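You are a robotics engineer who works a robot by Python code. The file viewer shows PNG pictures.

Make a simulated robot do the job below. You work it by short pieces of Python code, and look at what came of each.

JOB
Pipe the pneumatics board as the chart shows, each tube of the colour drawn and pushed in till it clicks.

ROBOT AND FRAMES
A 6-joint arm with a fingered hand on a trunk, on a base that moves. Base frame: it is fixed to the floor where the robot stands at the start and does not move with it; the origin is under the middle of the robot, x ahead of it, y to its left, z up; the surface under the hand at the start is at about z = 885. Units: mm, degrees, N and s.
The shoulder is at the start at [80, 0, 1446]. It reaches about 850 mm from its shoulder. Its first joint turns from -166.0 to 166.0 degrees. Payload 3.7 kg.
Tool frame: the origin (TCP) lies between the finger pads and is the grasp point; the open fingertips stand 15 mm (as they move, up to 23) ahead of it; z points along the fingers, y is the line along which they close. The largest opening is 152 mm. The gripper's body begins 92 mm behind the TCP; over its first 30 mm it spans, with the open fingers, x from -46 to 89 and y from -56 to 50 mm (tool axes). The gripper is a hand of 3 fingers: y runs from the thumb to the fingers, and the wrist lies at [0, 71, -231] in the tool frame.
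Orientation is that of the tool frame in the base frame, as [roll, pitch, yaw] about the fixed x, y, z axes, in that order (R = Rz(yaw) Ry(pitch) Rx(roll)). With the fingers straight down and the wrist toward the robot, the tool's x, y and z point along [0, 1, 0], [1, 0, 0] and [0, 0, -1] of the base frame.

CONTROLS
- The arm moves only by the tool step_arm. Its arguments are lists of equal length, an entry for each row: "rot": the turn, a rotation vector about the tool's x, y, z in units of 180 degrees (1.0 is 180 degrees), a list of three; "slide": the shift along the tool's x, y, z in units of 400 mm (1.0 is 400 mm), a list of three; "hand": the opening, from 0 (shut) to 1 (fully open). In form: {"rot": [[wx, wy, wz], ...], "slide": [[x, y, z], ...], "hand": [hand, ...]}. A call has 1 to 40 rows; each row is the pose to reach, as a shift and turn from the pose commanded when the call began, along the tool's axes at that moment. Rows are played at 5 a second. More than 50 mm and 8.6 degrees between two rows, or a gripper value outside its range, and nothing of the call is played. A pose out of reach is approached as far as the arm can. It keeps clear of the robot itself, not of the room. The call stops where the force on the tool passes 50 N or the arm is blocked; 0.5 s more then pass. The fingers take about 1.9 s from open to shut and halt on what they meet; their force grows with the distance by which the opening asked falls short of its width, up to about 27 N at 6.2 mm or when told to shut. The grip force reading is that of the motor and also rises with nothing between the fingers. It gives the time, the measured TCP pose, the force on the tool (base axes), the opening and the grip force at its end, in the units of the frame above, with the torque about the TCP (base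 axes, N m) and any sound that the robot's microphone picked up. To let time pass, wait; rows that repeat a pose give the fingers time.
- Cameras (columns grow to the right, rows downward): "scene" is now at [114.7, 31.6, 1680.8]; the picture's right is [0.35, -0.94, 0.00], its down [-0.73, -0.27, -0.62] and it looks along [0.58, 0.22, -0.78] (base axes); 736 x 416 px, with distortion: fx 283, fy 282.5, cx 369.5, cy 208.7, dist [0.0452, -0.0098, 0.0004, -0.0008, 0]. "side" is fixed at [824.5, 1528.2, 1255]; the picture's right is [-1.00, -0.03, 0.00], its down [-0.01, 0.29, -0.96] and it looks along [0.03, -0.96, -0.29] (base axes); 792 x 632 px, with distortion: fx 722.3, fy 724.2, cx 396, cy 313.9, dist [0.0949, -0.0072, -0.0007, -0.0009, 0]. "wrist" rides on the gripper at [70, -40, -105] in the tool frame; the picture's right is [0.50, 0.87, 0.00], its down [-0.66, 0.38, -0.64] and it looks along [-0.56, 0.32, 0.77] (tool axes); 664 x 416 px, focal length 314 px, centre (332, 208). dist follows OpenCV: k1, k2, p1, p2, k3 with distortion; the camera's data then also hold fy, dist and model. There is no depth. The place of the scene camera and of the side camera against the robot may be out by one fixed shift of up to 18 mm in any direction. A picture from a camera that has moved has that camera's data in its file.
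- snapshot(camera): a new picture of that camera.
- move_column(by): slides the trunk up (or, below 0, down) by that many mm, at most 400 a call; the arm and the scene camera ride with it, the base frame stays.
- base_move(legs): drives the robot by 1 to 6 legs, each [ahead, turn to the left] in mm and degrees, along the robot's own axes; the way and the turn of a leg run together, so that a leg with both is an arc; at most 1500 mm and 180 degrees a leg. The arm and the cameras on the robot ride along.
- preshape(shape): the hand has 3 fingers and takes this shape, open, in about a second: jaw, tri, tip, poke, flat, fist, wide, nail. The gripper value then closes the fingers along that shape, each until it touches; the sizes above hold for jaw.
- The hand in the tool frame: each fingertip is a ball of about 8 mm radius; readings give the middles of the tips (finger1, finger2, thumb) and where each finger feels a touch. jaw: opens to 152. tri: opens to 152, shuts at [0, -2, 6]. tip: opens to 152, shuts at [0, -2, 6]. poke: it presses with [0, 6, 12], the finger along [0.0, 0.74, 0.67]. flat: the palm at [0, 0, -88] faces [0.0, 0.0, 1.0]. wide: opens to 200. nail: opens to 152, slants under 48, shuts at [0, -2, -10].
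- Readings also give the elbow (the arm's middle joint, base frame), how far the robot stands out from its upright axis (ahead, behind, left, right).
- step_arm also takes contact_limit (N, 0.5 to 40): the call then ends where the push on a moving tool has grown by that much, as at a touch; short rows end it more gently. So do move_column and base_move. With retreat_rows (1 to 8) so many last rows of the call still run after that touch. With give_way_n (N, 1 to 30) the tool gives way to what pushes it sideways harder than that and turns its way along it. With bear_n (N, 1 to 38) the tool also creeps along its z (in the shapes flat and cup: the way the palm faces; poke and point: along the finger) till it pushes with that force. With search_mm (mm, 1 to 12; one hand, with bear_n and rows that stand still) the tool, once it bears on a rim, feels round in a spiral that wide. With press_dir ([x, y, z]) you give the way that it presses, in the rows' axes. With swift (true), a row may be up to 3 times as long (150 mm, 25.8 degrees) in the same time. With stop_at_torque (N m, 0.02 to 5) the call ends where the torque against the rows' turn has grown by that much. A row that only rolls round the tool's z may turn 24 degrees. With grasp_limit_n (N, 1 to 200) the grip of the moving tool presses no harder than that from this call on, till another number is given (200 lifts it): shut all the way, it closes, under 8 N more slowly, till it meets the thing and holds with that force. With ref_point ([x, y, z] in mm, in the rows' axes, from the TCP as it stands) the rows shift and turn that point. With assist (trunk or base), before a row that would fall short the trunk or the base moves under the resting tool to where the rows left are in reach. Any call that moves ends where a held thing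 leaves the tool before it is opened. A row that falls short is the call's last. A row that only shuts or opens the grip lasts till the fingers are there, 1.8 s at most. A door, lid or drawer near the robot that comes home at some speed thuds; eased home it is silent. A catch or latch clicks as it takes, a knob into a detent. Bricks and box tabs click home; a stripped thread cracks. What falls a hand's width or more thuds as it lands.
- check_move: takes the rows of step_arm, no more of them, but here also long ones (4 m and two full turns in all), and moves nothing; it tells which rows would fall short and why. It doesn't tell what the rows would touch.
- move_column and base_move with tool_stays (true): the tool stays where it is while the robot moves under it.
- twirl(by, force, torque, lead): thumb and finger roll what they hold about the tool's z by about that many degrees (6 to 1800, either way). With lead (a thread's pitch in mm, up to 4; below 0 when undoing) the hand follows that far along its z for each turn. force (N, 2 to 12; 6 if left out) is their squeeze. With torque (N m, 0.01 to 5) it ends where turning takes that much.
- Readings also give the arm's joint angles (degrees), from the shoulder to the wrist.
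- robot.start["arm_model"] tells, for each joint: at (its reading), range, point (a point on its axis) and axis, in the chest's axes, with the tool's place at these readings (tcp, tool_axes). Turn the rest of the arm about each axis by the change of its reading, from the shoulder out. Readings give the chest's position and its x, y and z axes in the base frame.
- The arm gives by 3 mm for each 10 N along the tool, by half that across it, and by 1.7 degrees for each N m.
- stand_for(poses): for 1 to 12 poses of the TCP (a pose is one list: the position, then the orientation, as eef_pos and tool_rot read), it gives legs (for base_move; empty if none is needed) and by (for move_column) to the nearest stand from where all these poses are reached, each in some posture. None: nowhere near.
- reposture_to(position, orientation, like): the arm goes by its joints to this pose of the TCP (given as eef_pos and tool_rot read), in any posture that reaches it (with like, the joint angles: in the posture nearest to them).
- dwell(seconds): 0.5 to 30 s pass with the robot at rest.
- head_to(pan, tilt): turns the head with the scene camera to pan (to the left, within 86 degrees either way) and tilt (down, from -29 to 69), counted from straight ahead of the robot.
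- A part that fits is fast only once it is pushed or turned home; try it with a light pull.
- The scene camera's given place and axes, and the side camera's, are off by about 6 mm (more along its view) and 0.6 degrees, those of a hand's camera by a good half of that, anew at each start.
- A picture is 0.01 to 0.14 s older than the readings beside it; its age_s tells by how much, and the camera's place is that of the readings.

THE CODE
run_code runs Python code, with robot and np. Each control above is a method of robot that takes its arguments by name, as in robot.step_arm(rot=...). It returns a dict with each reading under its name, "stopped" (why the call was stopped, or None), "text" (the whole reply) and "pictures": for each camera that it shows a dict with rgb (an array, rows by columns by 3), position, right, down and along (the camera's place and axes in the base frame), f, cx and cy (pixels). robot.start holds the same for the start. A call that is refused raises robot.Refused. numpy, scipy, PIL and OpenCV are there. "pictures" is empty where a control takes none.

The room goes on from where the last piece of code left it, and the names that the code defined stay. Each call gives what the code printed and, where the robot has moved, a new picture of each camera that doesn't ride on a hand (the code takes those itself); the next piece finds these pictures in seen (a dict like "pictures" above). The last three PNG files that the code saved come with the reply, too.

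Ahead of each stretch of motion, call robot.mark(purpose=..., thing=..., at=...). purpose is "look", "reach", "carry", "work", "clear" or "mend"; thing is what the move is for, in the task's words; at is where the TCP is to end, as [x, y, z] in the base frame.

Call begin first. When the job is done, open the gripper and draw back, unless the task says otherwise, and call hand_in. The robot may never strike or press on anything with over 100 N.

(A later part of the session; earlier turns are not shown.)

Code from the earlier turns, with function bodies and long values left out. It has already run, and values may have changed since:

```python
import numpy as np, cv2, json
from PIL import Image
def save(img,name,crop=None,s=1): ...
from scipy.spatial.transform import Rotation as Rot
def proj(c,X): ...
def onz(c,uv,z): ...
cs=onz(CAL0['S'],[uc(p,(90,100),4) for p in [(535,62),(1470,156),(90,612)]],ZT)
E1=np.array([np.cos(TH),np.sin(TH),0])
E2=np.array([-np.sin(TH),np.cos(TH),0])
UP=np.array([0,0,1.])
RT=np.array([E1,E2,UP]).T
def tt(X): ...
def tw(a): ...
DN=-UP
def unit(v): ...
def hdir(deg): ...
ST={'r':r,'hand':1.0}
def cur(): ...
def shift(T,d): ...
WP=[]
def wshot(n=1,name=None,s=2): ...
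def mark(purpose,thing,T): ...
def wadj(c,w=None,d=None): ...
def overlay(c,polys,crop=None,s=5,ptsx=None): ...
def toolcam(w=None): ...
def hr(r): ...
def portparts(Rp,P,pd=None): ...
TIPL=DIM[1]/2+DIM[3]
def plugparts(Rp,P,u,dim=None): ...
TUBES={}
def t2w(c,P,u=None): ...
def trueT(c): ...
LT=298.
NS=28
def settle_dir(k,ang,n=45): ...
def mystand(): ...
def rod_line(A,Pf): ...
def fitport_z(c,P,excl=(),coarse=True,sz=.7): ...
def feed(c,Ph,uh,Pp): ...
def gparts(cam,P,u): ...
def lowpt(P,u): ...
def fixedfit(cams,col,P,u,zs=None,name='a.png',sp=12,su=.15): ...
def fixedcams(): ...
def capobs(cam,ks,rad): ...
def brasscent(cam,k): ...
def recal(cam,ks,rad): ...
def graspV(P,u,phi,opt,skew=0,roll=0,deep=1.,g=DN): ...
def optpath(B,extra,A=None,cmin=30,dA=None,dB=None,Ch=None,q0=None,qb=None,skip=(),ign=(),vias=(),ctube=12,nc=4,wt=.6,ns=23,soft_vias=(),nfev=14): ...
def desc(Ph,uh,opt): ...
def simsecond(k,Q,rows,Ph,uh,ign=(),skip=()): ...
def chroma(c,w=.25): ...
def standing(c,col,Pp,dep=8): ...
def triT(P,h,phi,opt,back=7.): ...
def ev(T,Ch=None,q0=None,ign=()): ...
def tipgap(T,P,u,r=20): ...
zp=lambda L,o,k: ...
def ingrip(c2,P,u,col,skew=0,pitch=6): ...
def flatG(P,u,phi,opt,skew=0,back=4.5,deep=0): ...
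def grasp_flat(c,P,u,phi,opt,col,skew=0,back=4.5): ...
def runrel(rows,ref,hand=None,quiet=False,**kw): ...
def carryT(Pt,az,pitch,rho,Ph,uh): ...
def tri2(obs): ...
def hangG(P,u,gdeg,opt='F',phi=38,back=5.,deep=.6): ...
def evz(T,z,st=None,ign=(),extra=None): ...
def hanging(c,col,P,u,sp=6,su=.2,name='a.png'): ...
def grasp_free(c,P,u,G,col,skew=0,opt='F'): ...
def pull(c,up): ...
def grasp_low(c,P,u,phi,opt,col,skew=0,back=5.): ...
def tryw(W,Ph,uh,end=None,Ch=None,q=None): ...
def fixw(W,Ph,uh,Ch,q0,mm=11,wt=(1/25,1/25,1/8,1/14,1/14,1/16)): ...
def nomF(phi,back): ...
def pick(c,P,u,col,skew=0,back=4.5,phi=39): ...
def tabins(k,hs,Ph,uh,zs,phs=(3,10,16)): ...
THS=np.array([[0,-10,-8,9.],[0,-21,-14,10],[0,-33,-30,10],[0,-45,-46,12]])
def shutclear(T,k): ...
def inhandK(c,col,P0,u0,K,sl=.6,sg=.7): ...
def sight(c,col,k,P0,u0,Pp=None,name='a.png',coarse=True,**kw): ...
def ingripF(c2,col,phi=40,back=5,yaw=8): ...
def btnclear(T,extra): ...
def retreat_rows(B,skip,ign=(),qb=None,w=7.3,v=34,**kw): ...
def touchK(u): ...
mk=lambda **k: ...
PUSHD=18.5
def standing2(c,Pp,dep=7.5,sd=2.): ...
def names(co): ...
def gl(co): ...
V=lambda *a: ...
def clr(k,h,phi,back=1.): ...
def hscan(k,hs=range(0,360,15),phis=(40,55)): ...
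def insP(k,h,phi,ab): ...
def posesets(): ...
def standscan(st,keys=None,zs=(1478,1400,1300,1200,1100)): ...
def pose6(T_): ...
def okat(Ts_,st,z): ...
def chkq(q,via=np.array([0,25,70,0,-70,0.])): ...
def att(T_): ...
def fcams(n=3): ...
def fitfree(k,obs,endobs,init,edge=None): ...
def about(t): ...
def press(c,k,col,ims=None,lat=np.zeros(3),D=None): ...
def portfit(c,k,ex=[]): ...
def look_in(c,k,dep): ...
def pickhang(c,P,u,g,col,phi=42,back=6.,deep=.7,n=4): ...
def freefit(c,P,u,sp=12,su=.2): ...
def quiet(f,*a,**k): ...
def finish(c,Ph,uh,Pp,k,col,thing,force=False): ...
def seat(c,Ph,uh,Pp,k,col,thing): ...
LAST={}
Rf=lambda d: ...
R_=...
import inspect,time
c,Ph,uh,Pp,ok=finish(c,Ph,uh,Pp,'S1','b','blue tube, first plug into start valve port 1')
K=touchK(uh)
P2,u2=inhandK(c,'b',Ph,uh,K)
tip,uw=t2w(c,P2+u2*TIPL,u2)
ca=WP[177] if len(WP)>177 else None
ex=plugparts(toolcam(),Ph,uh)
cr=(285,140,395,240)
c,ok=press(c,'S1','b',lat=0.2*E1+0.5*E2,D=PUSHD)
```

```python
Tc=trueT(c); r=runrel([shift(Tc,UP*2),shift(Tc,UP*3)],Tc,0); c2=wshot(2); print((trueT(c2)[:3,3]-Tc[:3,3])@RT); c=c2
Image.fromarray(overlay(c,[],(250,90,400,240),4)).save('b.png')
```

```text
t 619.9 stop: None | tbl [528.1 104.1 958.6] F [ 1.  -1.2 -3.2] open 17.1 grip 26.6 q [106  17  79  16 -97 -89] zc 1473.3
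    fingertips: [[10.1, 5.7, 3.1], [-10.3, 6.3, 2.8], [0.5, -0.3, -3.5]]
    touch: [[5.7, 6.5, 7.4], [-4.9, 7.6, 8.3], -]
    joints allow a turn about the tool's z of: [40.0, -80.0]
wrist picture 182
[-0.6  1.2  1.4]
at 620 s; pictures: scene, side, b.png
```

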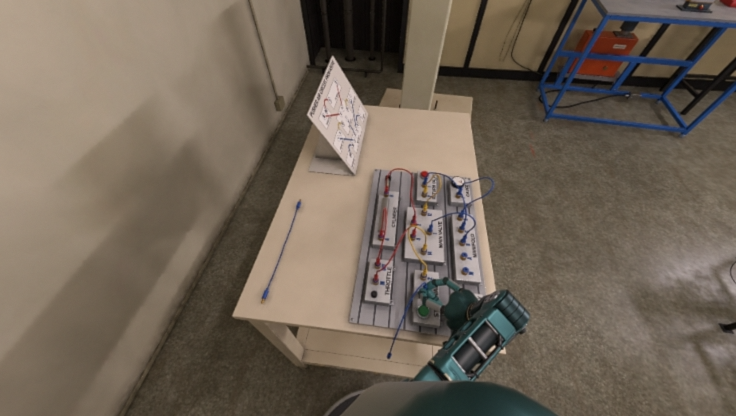

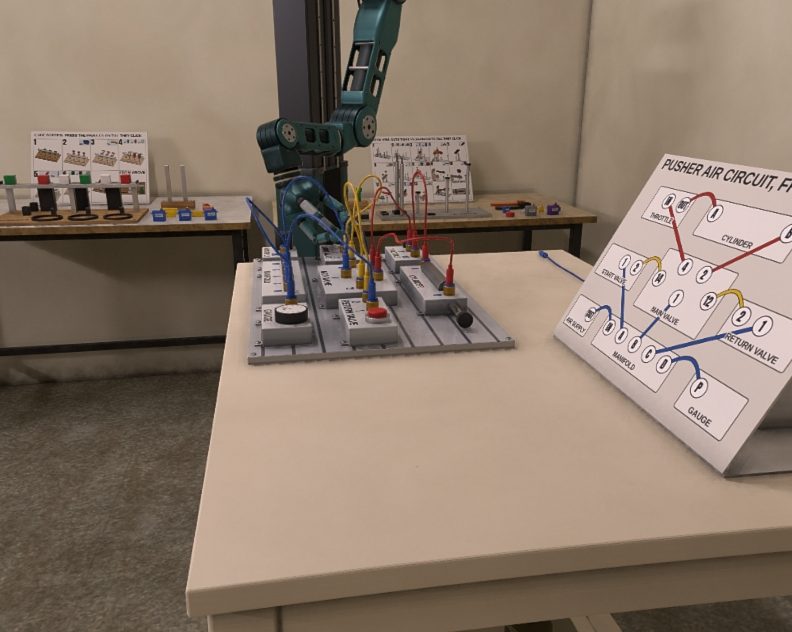

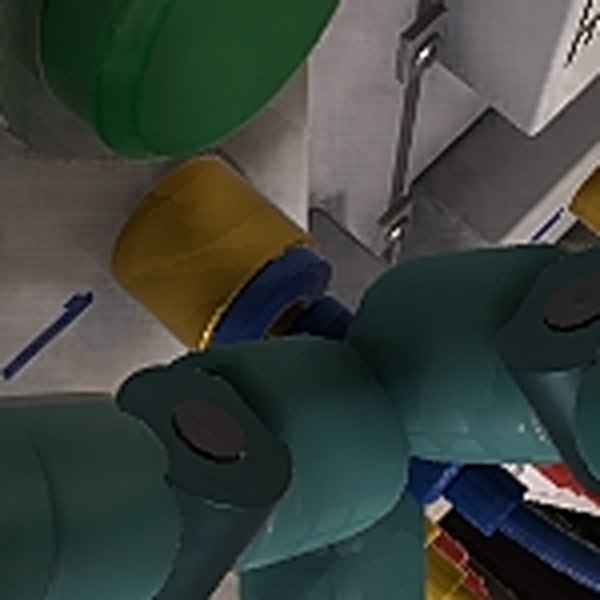

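```python
ims=[]
for i,d in ((179,7),(180,13),(181,13),(182,11)):
    ci=WP[i]; Pq=portfit(ci,'S1'); Ps,us=standing2(ci,Pq,d); cr=(285,130,395,240)
    ims.append(np.concatenate([overlay(ci,[],cr,4),overlay(ci,plugparts(wadj(ci),Ps,us)+portparts(wadj(ci),Pq)[1:4],cr,4)],0)); print(i,tt(trueT(ci)[:3,3]))
Image.fromarray(np.concatenate(ims,1)).save('a.png')
```

```text
port [520.5 113.2 943.1] err 0.23 n 117
standing plug [520.7 111.7 960.9] tilt [-0.2  4.5] depth 6.8 err 0.29 n 40
179 [529.1 104.5 964.7]
port [519.7 114.3 942.6] err 0.08 n 49
standing plug [520.  113.9 955. ] tilt [-0.9  1.3] depth 12.2 err 0.17 n 22
180 [529.3 105.  953.5]
port [520.3 113.4 942.3] err 0.13 n 59
standing plug [520.2 113.3 955.1] tilt [0.7 0.5] depth 11.9 err 0.13 n 23
181 [529.2 104.3 955.1]
port [520.4 112.6 941.7] err 0.18 n 85
standing plug [520.1 112.9 956. ] tilt [ 1.5 -0.8] depth 10.4 err 0.09 n 24
182 [528.6 105.6 956.5]
at 620 s; pictures: a.png
```

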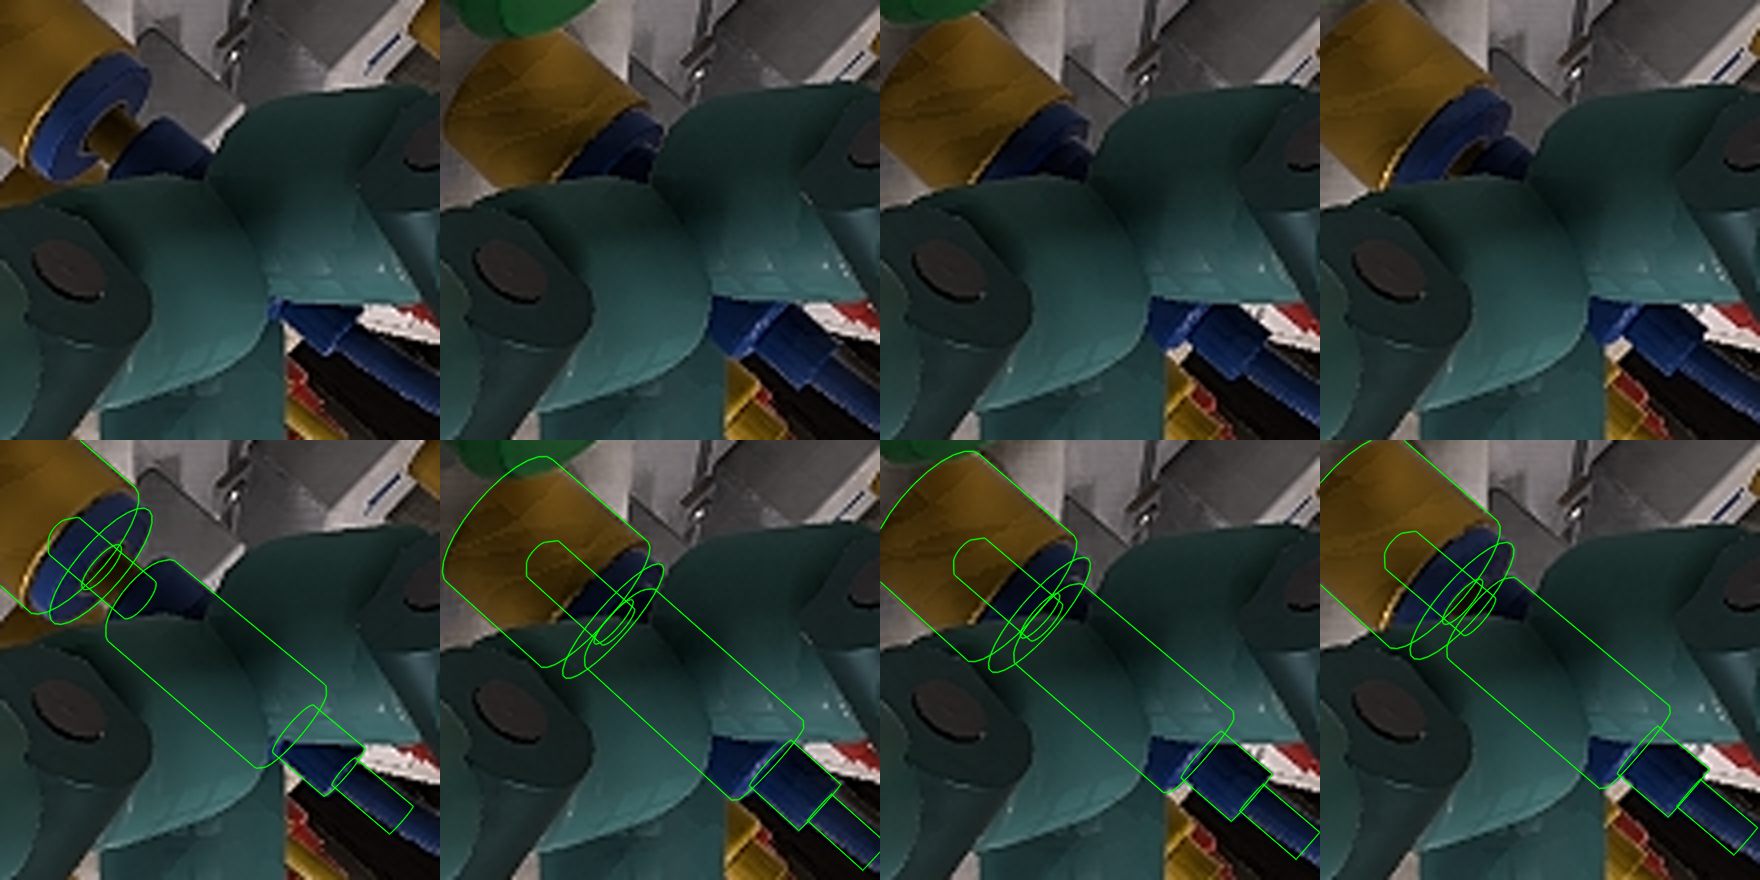

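```python
mark('work','blue tube, press plug home in start valve port 1',Pp+UP*11)
Tc=trueT(c); r=runrel([shift(Tc,DN*z) for z in (5,10,13,14)],Tc,0); c=wshot(3); print((trueT(c)[:3,3]-Tc[:3,3])@RT)
Pq=portfit(c,'S1'); Ps,us=standing2(c,Pq,12); cr=(285,130,395,240)
Image.fromarray(np.concatenate([overlay(c,[],cr,5),overlay(c,plugparts(wadj(c),Ps,us)+portparts(wadj(c),Pq)[1:4],cr,5)],1)).save('a.png')
```

```text
t 620.7 stop: None | tbl [529.1 107.  954.3] F [-1.4 -2.3 13. ] open 17.2 grip 26.8 q [106  17  77  16 -95 -90] zc 1473.3
    fingertips: [[10.1, 5.7, 3.1], [-10.3, 6.3, 2.8], [0.5, -0.3, -3.5]]
    touch: [[5.5, 6.6, 8.4], [-5.2, 7.0, 7.1], -]
    joints allow a turn about the tool's z of: [80.0, -70.0]
wrist picture 183
[ 0.2 -0.7 -4.1]
port [519.6 112.4 941. ] err 0.12 n 60
standing plug [519.9 112.6 953.3] tilt [-0.7 -0.4] depth 12.3 err 0.12 n 23
at 621 s; pictures: scene, side, a.png
```

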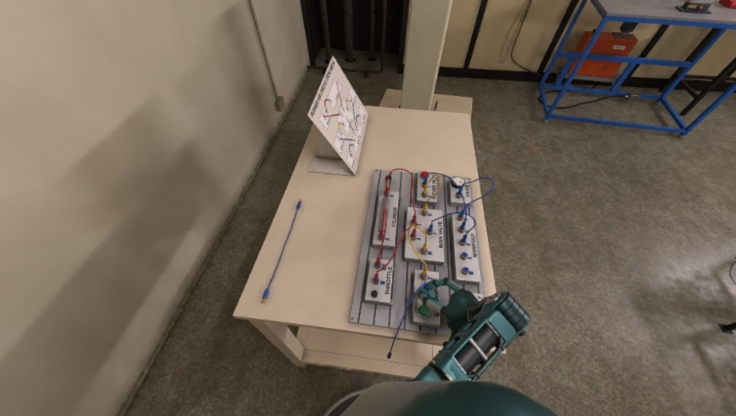

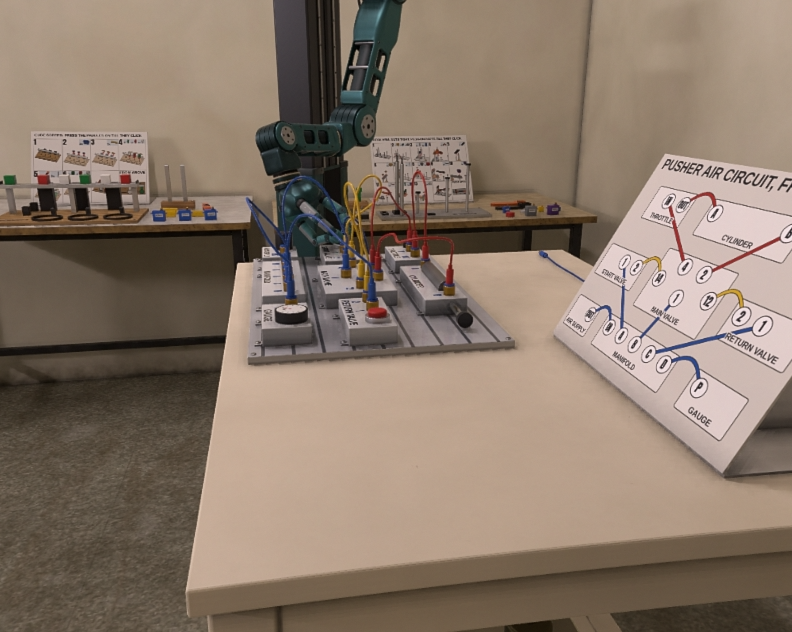

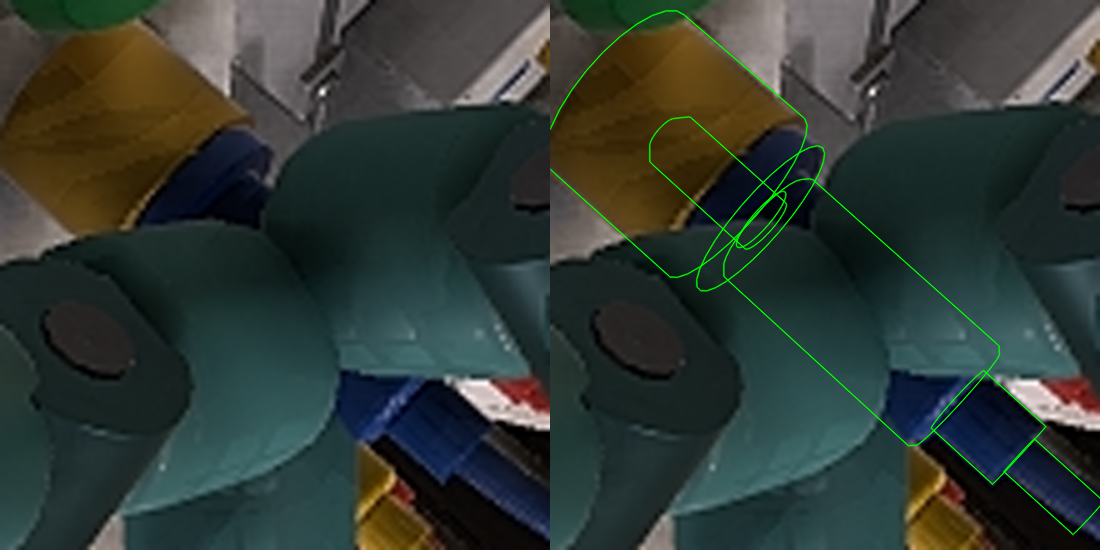

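```python
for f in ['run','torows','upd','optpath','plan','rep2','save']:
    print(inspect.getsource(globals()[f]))
cs=fcams(4)
save(cs[0]['rgb'],'a.png',(350,250,470,380),8); save(cs[1]['rgb'],'b.png',(290,150,450,310),6)
R_=settle_dir('S1',248); print([tt(x).round().astype(int).tolist() for x in R_.X[::3]]); print(proj(cs[0],R_.X[::3]).round(1).tolist())
```

```text
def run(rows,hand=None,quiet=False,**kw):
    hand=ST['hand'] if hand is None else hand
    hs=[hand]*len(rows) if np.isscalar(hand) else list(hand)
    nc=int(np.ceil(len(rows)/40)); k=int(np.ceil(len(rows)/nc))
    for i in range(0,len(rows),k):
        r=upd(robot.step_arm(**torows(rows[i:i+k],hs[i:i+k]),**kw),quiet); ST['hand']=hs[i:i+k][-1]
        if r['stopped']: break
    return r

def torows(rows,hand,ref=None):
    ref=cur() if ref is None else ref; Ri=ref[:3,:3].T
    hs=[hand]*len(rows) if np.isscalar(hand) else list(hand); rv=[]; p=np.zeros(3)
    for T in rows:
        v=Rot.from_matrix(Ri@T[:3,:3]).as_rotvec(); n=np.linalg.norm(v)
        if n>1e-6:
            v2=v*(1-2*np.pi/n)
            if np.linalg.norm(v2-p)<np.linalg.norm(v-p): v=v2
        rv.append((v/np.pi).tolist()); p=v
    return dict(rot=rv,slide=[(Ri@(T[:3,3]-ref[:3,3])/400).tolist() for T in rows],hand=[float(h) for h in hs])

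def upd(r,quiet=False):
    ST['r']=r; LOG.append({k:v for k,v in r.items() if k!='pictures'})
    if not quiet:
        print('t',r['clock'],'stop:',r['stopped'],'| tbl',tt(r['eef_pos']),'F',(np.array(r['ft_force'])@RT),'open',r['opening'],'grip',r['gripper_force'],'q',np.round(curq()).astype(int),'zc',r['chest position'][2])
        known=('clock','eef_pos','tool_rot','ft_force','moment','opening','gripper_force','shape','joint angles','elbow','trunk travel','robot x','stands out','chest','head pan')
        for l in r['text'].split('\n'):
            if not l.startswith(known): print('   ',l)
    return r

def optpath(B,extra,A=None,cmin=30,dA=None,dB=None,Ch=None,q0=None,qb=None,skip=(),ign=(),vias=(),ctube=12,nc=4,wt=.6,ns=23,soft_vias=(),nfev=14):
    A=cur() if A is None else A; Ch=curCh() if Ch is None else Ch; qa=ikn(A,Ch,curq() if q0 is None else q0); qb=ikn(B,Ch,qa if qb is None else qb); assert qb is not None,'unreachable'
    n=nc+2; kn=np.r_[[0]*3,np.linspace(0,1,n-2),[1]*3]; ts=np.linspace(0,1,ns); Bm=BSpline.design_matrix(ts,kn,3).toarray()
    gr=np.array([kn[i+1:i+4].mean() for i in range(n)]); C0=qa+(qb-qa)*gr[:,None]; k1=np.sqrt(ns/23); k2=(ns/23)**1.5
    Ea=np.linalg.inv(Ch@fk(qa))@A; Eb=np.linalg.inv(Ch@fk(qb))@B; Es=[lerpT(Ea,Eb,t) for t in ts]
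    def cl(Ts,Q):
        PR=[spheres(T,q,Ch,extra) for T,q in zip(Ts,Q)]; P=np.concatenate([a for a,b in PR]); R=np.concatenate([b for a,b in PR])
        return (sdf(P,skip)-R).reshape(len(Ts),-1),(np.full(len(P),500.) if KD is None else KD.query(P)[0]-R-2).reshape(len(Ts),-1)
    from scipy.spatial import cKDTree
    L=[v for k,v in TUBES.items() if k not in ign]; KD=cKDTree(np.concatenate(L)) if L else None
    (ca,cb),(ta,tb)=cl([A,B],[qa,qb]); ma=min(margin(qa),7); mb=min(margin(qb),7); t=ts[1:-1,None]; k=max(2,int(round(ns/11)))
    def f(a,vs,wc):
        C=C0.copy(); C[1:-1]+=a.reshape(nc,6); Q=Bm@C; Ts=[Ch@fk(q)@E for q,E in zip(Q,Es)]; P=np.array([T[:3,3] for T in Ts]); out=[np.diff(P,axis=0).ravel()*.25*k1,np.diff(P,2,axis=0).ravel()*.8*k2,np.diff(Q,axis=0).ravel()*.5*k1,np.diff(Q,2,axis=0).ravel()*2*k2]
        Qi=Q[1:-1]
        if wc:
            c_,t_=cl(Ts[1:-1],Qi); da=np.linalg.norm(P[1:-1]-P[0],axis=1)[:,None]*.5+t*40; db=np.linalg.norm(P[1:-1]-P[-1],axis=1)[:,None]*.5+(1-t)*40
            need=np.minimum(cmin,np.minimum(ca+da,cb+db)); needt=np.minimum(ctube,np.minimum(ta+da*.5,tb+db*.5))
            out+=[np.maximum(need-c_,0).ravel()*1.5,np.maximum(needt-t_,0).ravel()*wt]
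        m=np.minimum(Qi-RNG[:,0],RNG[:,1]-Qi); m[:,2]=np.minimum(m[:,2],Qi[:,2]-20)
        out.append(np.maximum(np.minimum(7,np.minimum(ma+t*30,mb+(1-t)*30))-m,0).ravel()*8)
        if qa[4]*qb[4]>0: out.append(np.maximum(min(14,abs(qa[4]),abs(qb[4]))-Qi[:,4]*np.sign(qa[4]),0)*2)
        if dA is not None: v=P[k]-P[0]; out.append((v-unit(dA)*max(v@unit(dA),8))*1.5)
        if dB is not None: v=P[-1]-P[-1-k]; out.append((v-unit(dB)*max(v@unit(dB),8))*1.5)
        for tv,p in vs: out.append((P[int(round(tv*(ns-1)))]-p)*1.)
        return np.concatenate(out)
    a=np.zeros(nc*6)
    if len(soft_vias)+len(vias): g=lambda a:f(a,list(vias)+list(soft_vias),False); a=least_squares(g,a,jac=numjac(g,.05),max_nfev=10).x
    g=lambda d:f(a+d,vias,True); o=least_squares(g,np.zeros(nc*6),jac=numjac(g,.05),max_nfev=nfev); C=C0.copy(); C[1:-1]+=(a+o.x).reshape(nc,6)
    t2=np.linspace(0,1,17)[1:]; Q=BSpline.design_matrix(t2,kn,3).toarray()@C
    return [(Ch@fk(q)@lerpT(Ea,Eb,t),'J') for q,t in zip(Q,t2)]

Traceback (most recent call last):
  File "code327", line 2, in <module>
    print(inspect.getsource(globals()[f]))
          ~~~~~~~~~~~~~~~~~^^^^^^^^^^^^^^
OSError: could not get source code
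at 621 s; pictures: none, as the robot has not moved
```

```python
cs=fcams(4)
save(cs[0]['rgb'],'a.png',(350,250,470,380),8); save(cs[1]['rgb'],'b.png',(290,150,450,310),6)
R_=settle_dir('S1',248); print([tt(x).round().astype(int).tolist() for x in R_.X[::3]]); print(proj(cs[0],R_.X[::3]).round(1).tolist()); print(LT)
```

```text
[[520, 113, 974], [514, 96, 996], [504, 67, 992], [496, 43, 972], [490, 25, 946], [485, 12, 917], [481, 1, 887], [479, -6, 856], [477, -11, 824], [476, -14, 792], [475, -17, 751]]
[[424.9, 285.7], [423.9, 288.1], [419.6, 299.2], [415.1, 310.9], [411.2, 321.0], [407.9, 329.6], [405.1, 336.9], [402.9, 342.7], [401.1, 347.2], [399.7, 351.1], [398.0, 355.5]]
298.0
at 621 s; pictures: a.png, b.png
```

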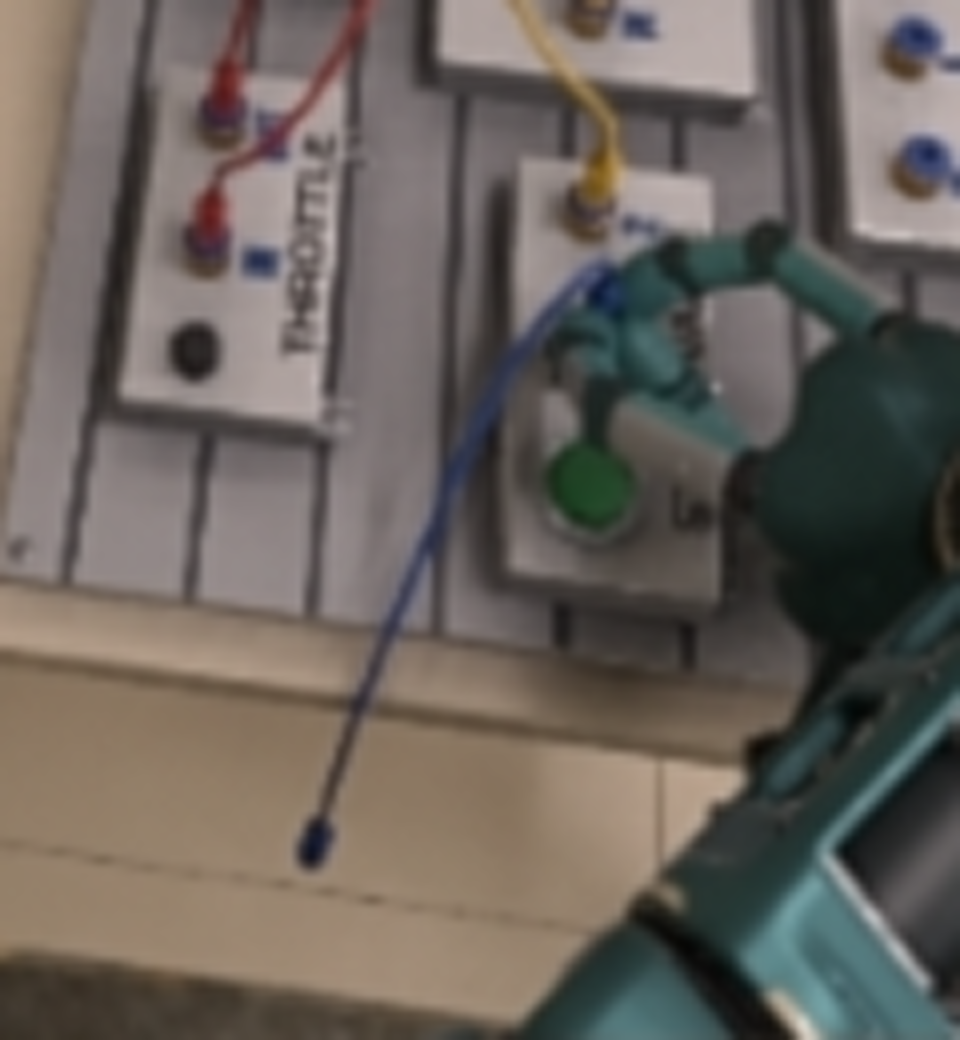

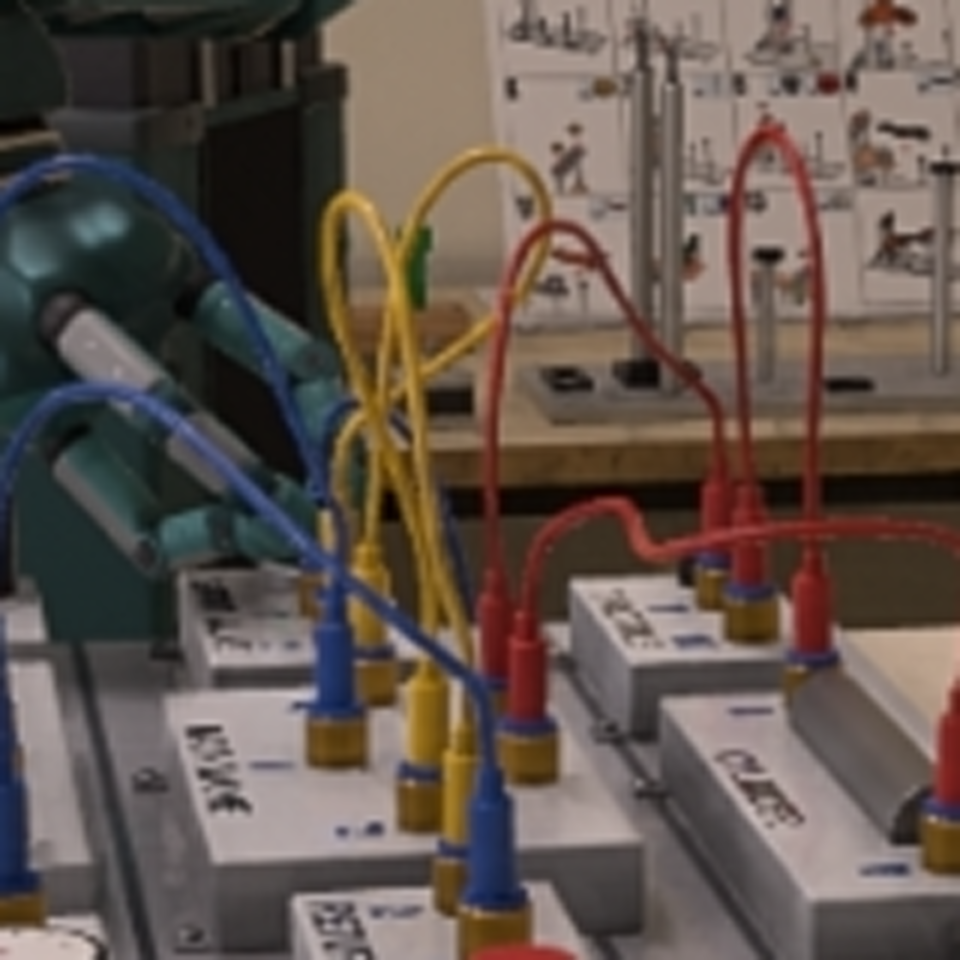

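```python
poly=zp([(600,268),(560,305),(505,375),(455,475),(425,560),(385,645),(350,735),(322,820)],(350,250),8); pe=zp([(314,845)],(350,250),8)[0]
poly2=zp([(345,408),(400,425),(440,495),(465,570)],(290,150),6)
R_=settle_dir('S1',236)
Qf,Pe,ue=fitfree('S1',[(cs[0],poly),(cs[1],poly2)],[(cs[0],pe)],R_.X[:NS] if len(R_.X)>NS else R_.X)
for z in (740,760,780): print(z,tt(onz(cs[0],np.array([pe]),z)[0]))
print(NS,len(R_.X),tt(R_.X[-1]))
```

```text
tube [[520, 113, 974], [507, 100, 994], [491, 80, 987], [480, 59, 966], [471, 35, 951], [462, 13, 932], [455, -2, 907], [452, -9, 878], [451, -13, 847], [450, -17, 817]] len 294 cost 15 plug [446.8 -25.3 776.2] yaw -107 pitch 77
740 [448.4 -17.9 740. ]
760 [447.5 -22.  760. ]
780 [446.6 -26.1 780. ]
28 32 [443.  -19.2 749.2]
at 621 s; pictures: none, as the robot has not moved
```

```python
TUBES['b']=np.r_[R_.X[:NS]*0+np.array([np.interp(np.linspace(0,1,NS),np.linspace(0,1,40),Qf[:,j]) for j in range(3)]).T,R_.X[NS:]*0+[Pe+DN*z for z in (0,10,20,35)]]
Pf=tw(np.array([447.5,-22,758.])); uf=unit(DN+hdir(255)*.08)
for g in (80,90,100,110,120):
    G=hangG(Pf,uf,g,phi=41,back=5.5,deep=1.5); print(g,ev(G,ign=('b',)),tt(G[:3,3]))
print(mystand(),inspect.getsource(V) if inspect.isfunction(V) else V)
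```

```text
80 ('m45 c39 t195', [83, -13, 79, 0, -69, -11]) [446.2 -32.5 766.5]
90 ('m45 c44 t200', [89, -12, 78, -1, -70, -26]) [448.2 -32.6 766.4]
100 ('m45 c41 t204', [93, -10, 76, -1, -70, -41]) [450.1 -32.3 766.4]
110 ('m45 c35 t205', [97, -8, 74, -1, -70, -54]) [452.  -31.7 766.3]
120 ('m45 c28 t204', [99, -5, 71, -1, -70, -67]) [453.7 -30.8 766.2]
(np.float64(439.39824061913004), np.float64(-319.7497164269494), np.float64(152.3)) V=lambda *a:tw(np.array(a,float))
at 621 s; pictures: none, as the robot has not moved
```

```python
G=hangG(Pf,uf,100,phi=41,back=5.5,deep=1.5); B=shift(G,-hdir(100)*20+UP*12)
rows=retreat_rows(B,('S1',),soft_vias=[(.3,V(565,55,1000)),(.65,V(515,-65,915))],dB=hdir(100)*.5+DN)
print(len(rows)); print([tt(T[:3,3]).round().astype(int).tolist() for T in rows])
print([round(btnclear(T,THS+[0,-6,0,0])) for T in rows[:10]])
```

```text
rows 15 min margin 7@4 min clear 11@0 max dq 8 max step [33.9  6.8] end q [ 98 -14  82  -1 -72 -45]
 path [[530, 106, 956], [536, 101, 965], [550, 86, 993], [552, 48, 1002], [533, -7, 969], [505, -48, 923], [477, -70, 866], [457, -64, 806], [454, -52, 778]]
 clear [2, 6, 11, 19, 28, 38, 39, 40, 41, 42, 41, 39, 46, 50, 50, 48, 48]
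 tubes [8, 7, 7, 11, 18, 28, 42, 51, 49, 45, 42, 41, 41, 38, 27, 14, 11]
17
[[530, 106, 956], [534, 103, 960], [536, 101, 965], [545, 93, 981], [550, 86, 993], [553, 74, 1003], [552, 48, 1002], [544, 19, 988], [533, -7, 969], [520, -29, 947], [505, -48, 923], [491, -62, 896], [477, -70, 866], [466, -71, 838], [457, -64, 806], [454, -54, 782], [454, -52, 778]]
[14, 15, 16, 25, 35, 45, 52, 53, 59, 60]
at 621 s; pictures: none, as the robot has not moved
```

```python
Tc=cur(); ref=shift(Tc,DN*6.5)
mark('clear','blue tube, let go of the plug in start valve port 1',rows[4][:3,3])
rows2=[Tc]+rows; hs=[0,hr(15),hr(17),hr(19)]+[hr(20)]*(len(rows2)-4)
mark('reach','blue tube, hanging free end',B[:3,3])
r=runrel(rows2,ref,hs)
c=wshot(3); print((trueT(c)[:3,3]-B[:3,3])@RT)
Image.fromarray(overlay(c,plugparts(wadj(c),Pf,uf),(166,40,498,300),3)).save('b.png')
```

```text
t 624.6 stop: None | tbl [451.9 -57.7 780.7] F [ 0.8 -0.3  0.9] open 24.5 grip 0.0 q [ 97 -14  84  -2 -74 -44] zc 1474.3
    fingertips: [[18.1, 10.6, 6.0], [-17.6, 10.4, 5.9], [0.1, -19.8, 6.5]]
    joints allow a turn about the tool's z of: [110.0, -90.0]
wrist picture 184
[-1.3 -6.7  1.1]
at 625 s; pictures: scene, side, b.png
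```

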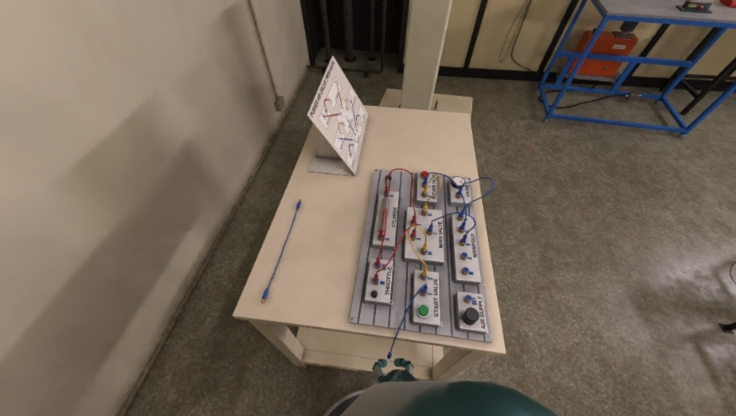

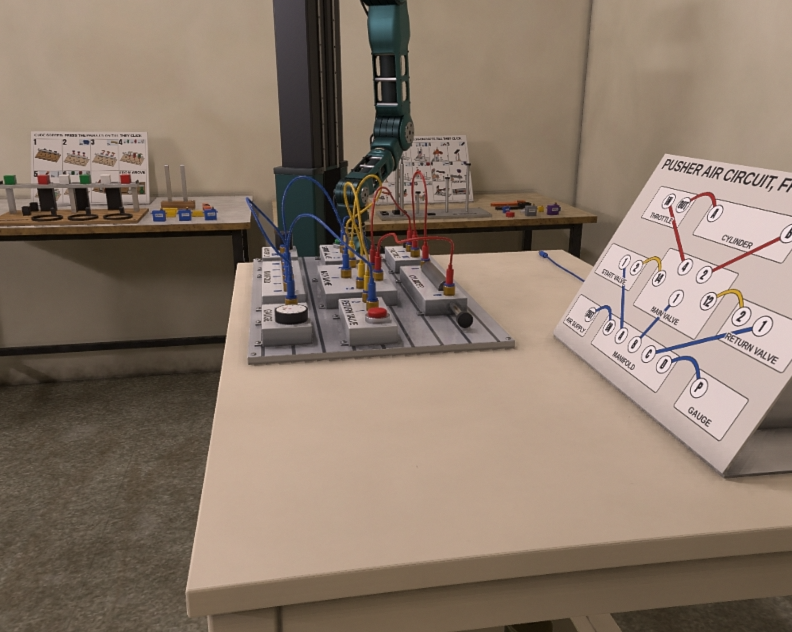

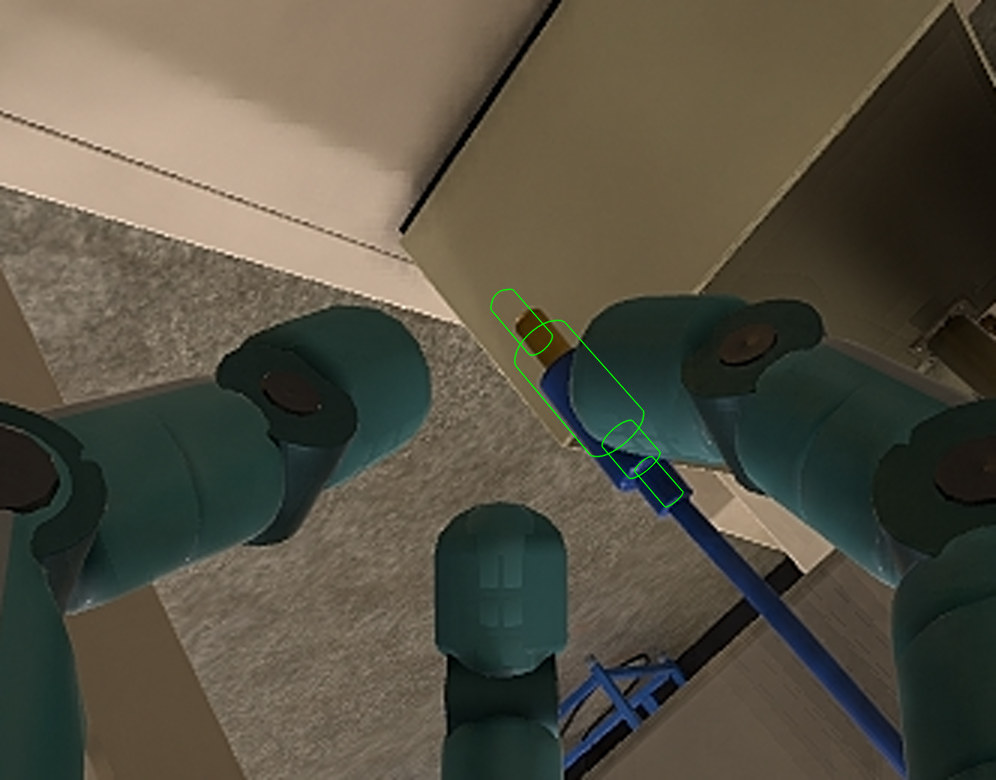

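```python
cs=fcams(3); save(cs[0]['rgb'],'b.png',(360,320,430,390),10)
P1,u1=hanging(c,'b',tw(np.array([447.3,-23.5,766.])),uf,sp=3,su=.12)
c=wshot(3); P2,u2=hanging(c,'b',P1,u1,sp=3,su=.12); print(proj(cs[0],[P2]))
```

```text
plug at [446.3 -24.2 767.7] yaw -120.2 pitch 82.1 err 0.09 n 83 [0.1 1.  0.5 0.4 1.5]
wrist picture 185
plug at [446.2 -24.3 767.7] yaw -120.1 pitch 82.1 err 0.10 n 83 [0.1 1.  0.5 0.4 1.5]
[[388.3 355.7]]
at 625 s; pictures: b.png, a.png
```

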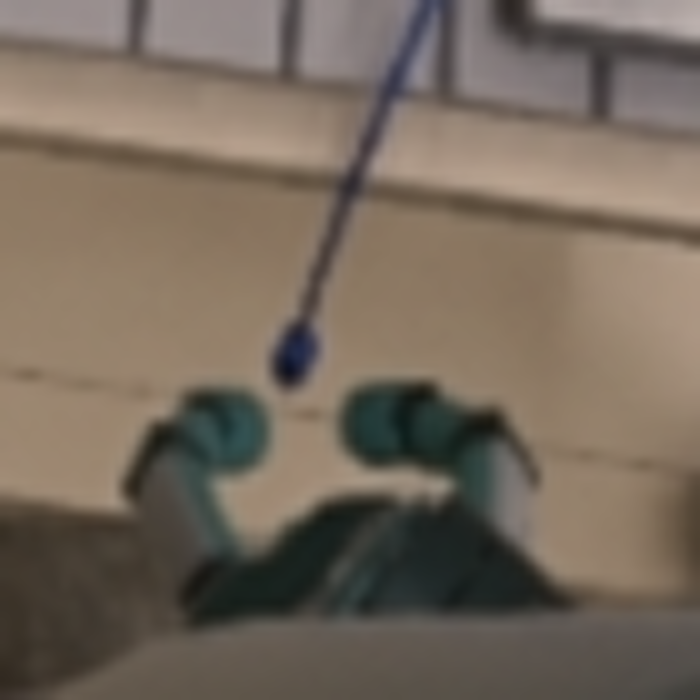

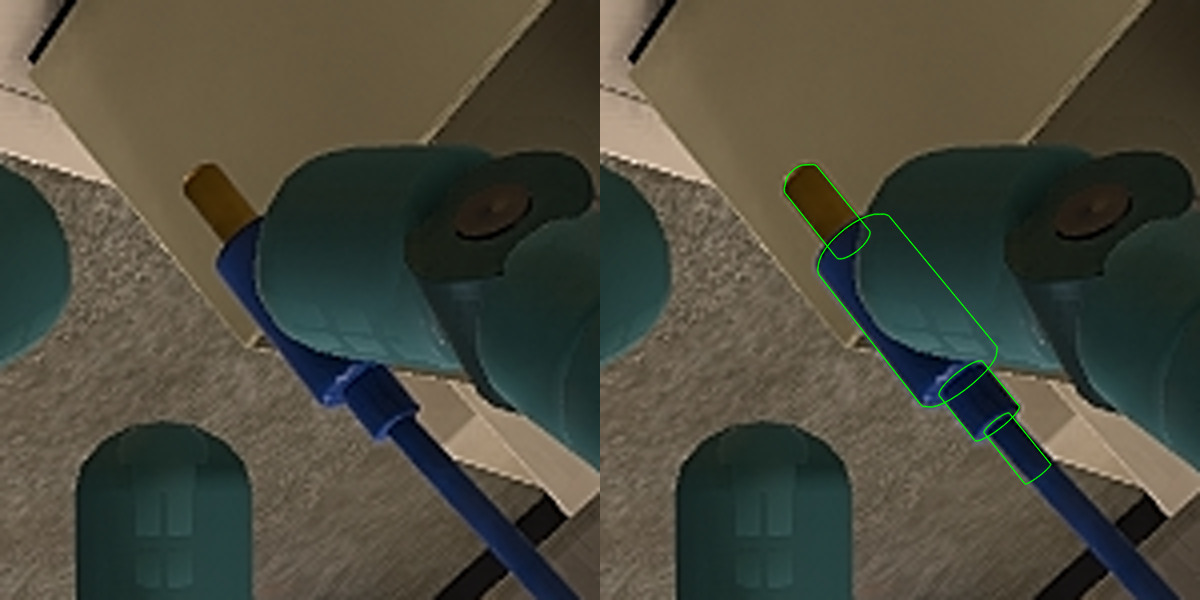

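```python
Tc=trueT(c); tips=np.array(ST['r']['fingertips'])@Tc[:3,:3].T+Tc[:3,3]
pa=proj(cs[0],np.r_[tips[:2],[P2,P2+u2*12.5,P2-u2*12.5]]); print(pa, (pa-[360,320]+.5)*10)
from PIL import ImageDraw
im=Image.fromarray(cs[0]['rgb']).crop((375,345,405,372)).resize((900,810),Image.BICUBIC); d=ImageDraw.Draw(im)
for i,p in enumerate(pa):
    x,y=(p-[375,345]+.5)*30; rr=(8.3 if i<2 else 5.5)*283/np.linalg.norm(P2-cs[0]['position'])*30*1.1; d.ellipse((x-rr,y-rr,x+rr,y+rr),outline=(0,255,0))
im.save('a.png')
```

```text
[[383.1 363.9]
 [395.5 363.5]
 [388.3 355.7]
 [387.8 357.1]
 [388.9 354.2]] [[235.8 444.1]
 [360.1 439.9]
 [288.3 362. ]
 [282.5 376.2]
 [294.2 347.4]]
at 625 s; pictures: a.png
```

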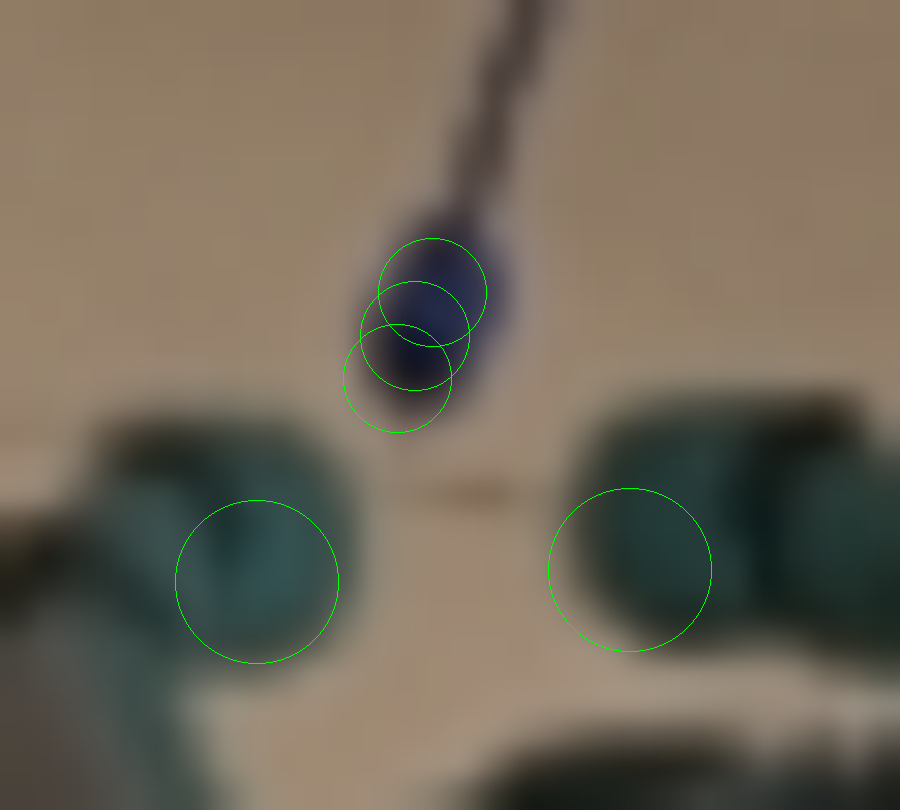

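```python
G=hangG(P2,u2,100,phi=41,back=5.5,deep=1.6); mark('reach','blue tube, hanging free end',G[:3,3])
c,Ph,uh=pickhang(c,P2,u2,100,'b',phi=41,back=5.5,deep=1.6)
```

```text
('m39 c35 t16', [95, -10, 78, 0, -76, -43])
t 627.8 stop: stopped in row 7: the held thing left the tool; the commanded pose is now the measured one | tbl [450.9 -31.7 776.3] F [ 0.6 -0.1  1.1] open 5.9 grip 27.0 q [ 95  -9  78   0 -76 -43] zc 1474.3
    mean force: [0.12, -0.24, 0.02]
    fingertips: [[6.8, 4.2, 2.9], [-6.8, 4.1, 2.6], [-0.2, -3.0, 4.2]]
    joints allow a turn about the tool's z of: [240.0, -100.0]
    stopped in row 7: the held thing left the tool; the commanded pose is now the measured one
wrist picture 186
NO GRIP
at 628 s; pictures: scene, side
```

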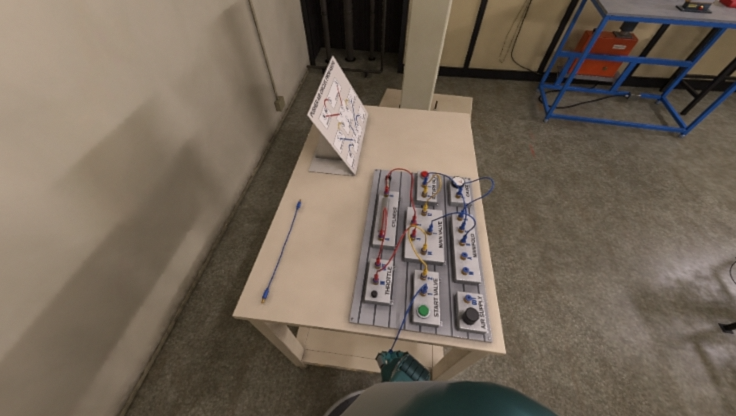

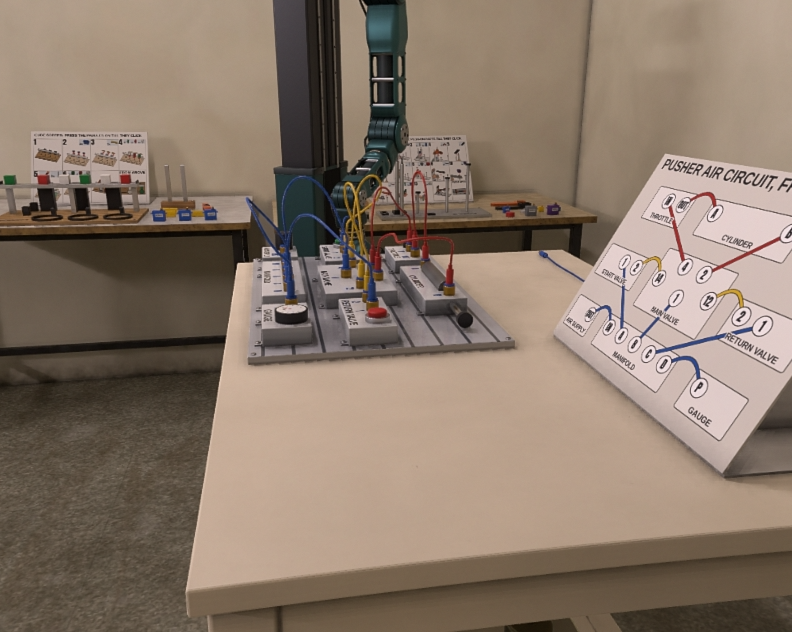

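```python
c=wshot(3); Tc=trueT(c); print('true-G',(Tc[:3,3]-G[:3,3])@RT,'G',tt(G[:3,3]), Rot.from_matrix(Tc[:3,:3]@G[:3,:3].T).as_rotvec(degrees=True))
desc(Tc[:3,:3].T@(P2-Tc[:3,3]),Tc[:3,:3].T@u2,'F')
Image.fromarray(np.concatenate([overlay(WP[186],plugparts(wadj(WP[186]),P2,u2),(230,70,450,290),3),overlay(c,plugparts(wadj(c),P2,u2),(230,70,450,290),3)],1)).save('b.png')
```

```text
wrist picture 187
true-G [0.6 1.8 0.2] G [449.3 -34.2 776.4] [ 0.5 -0.  -0.1]
skew -0.2 phi 41.4 lat -1.4 back 6.0 deep 3.2
at 629 s; pictures: b.png
```

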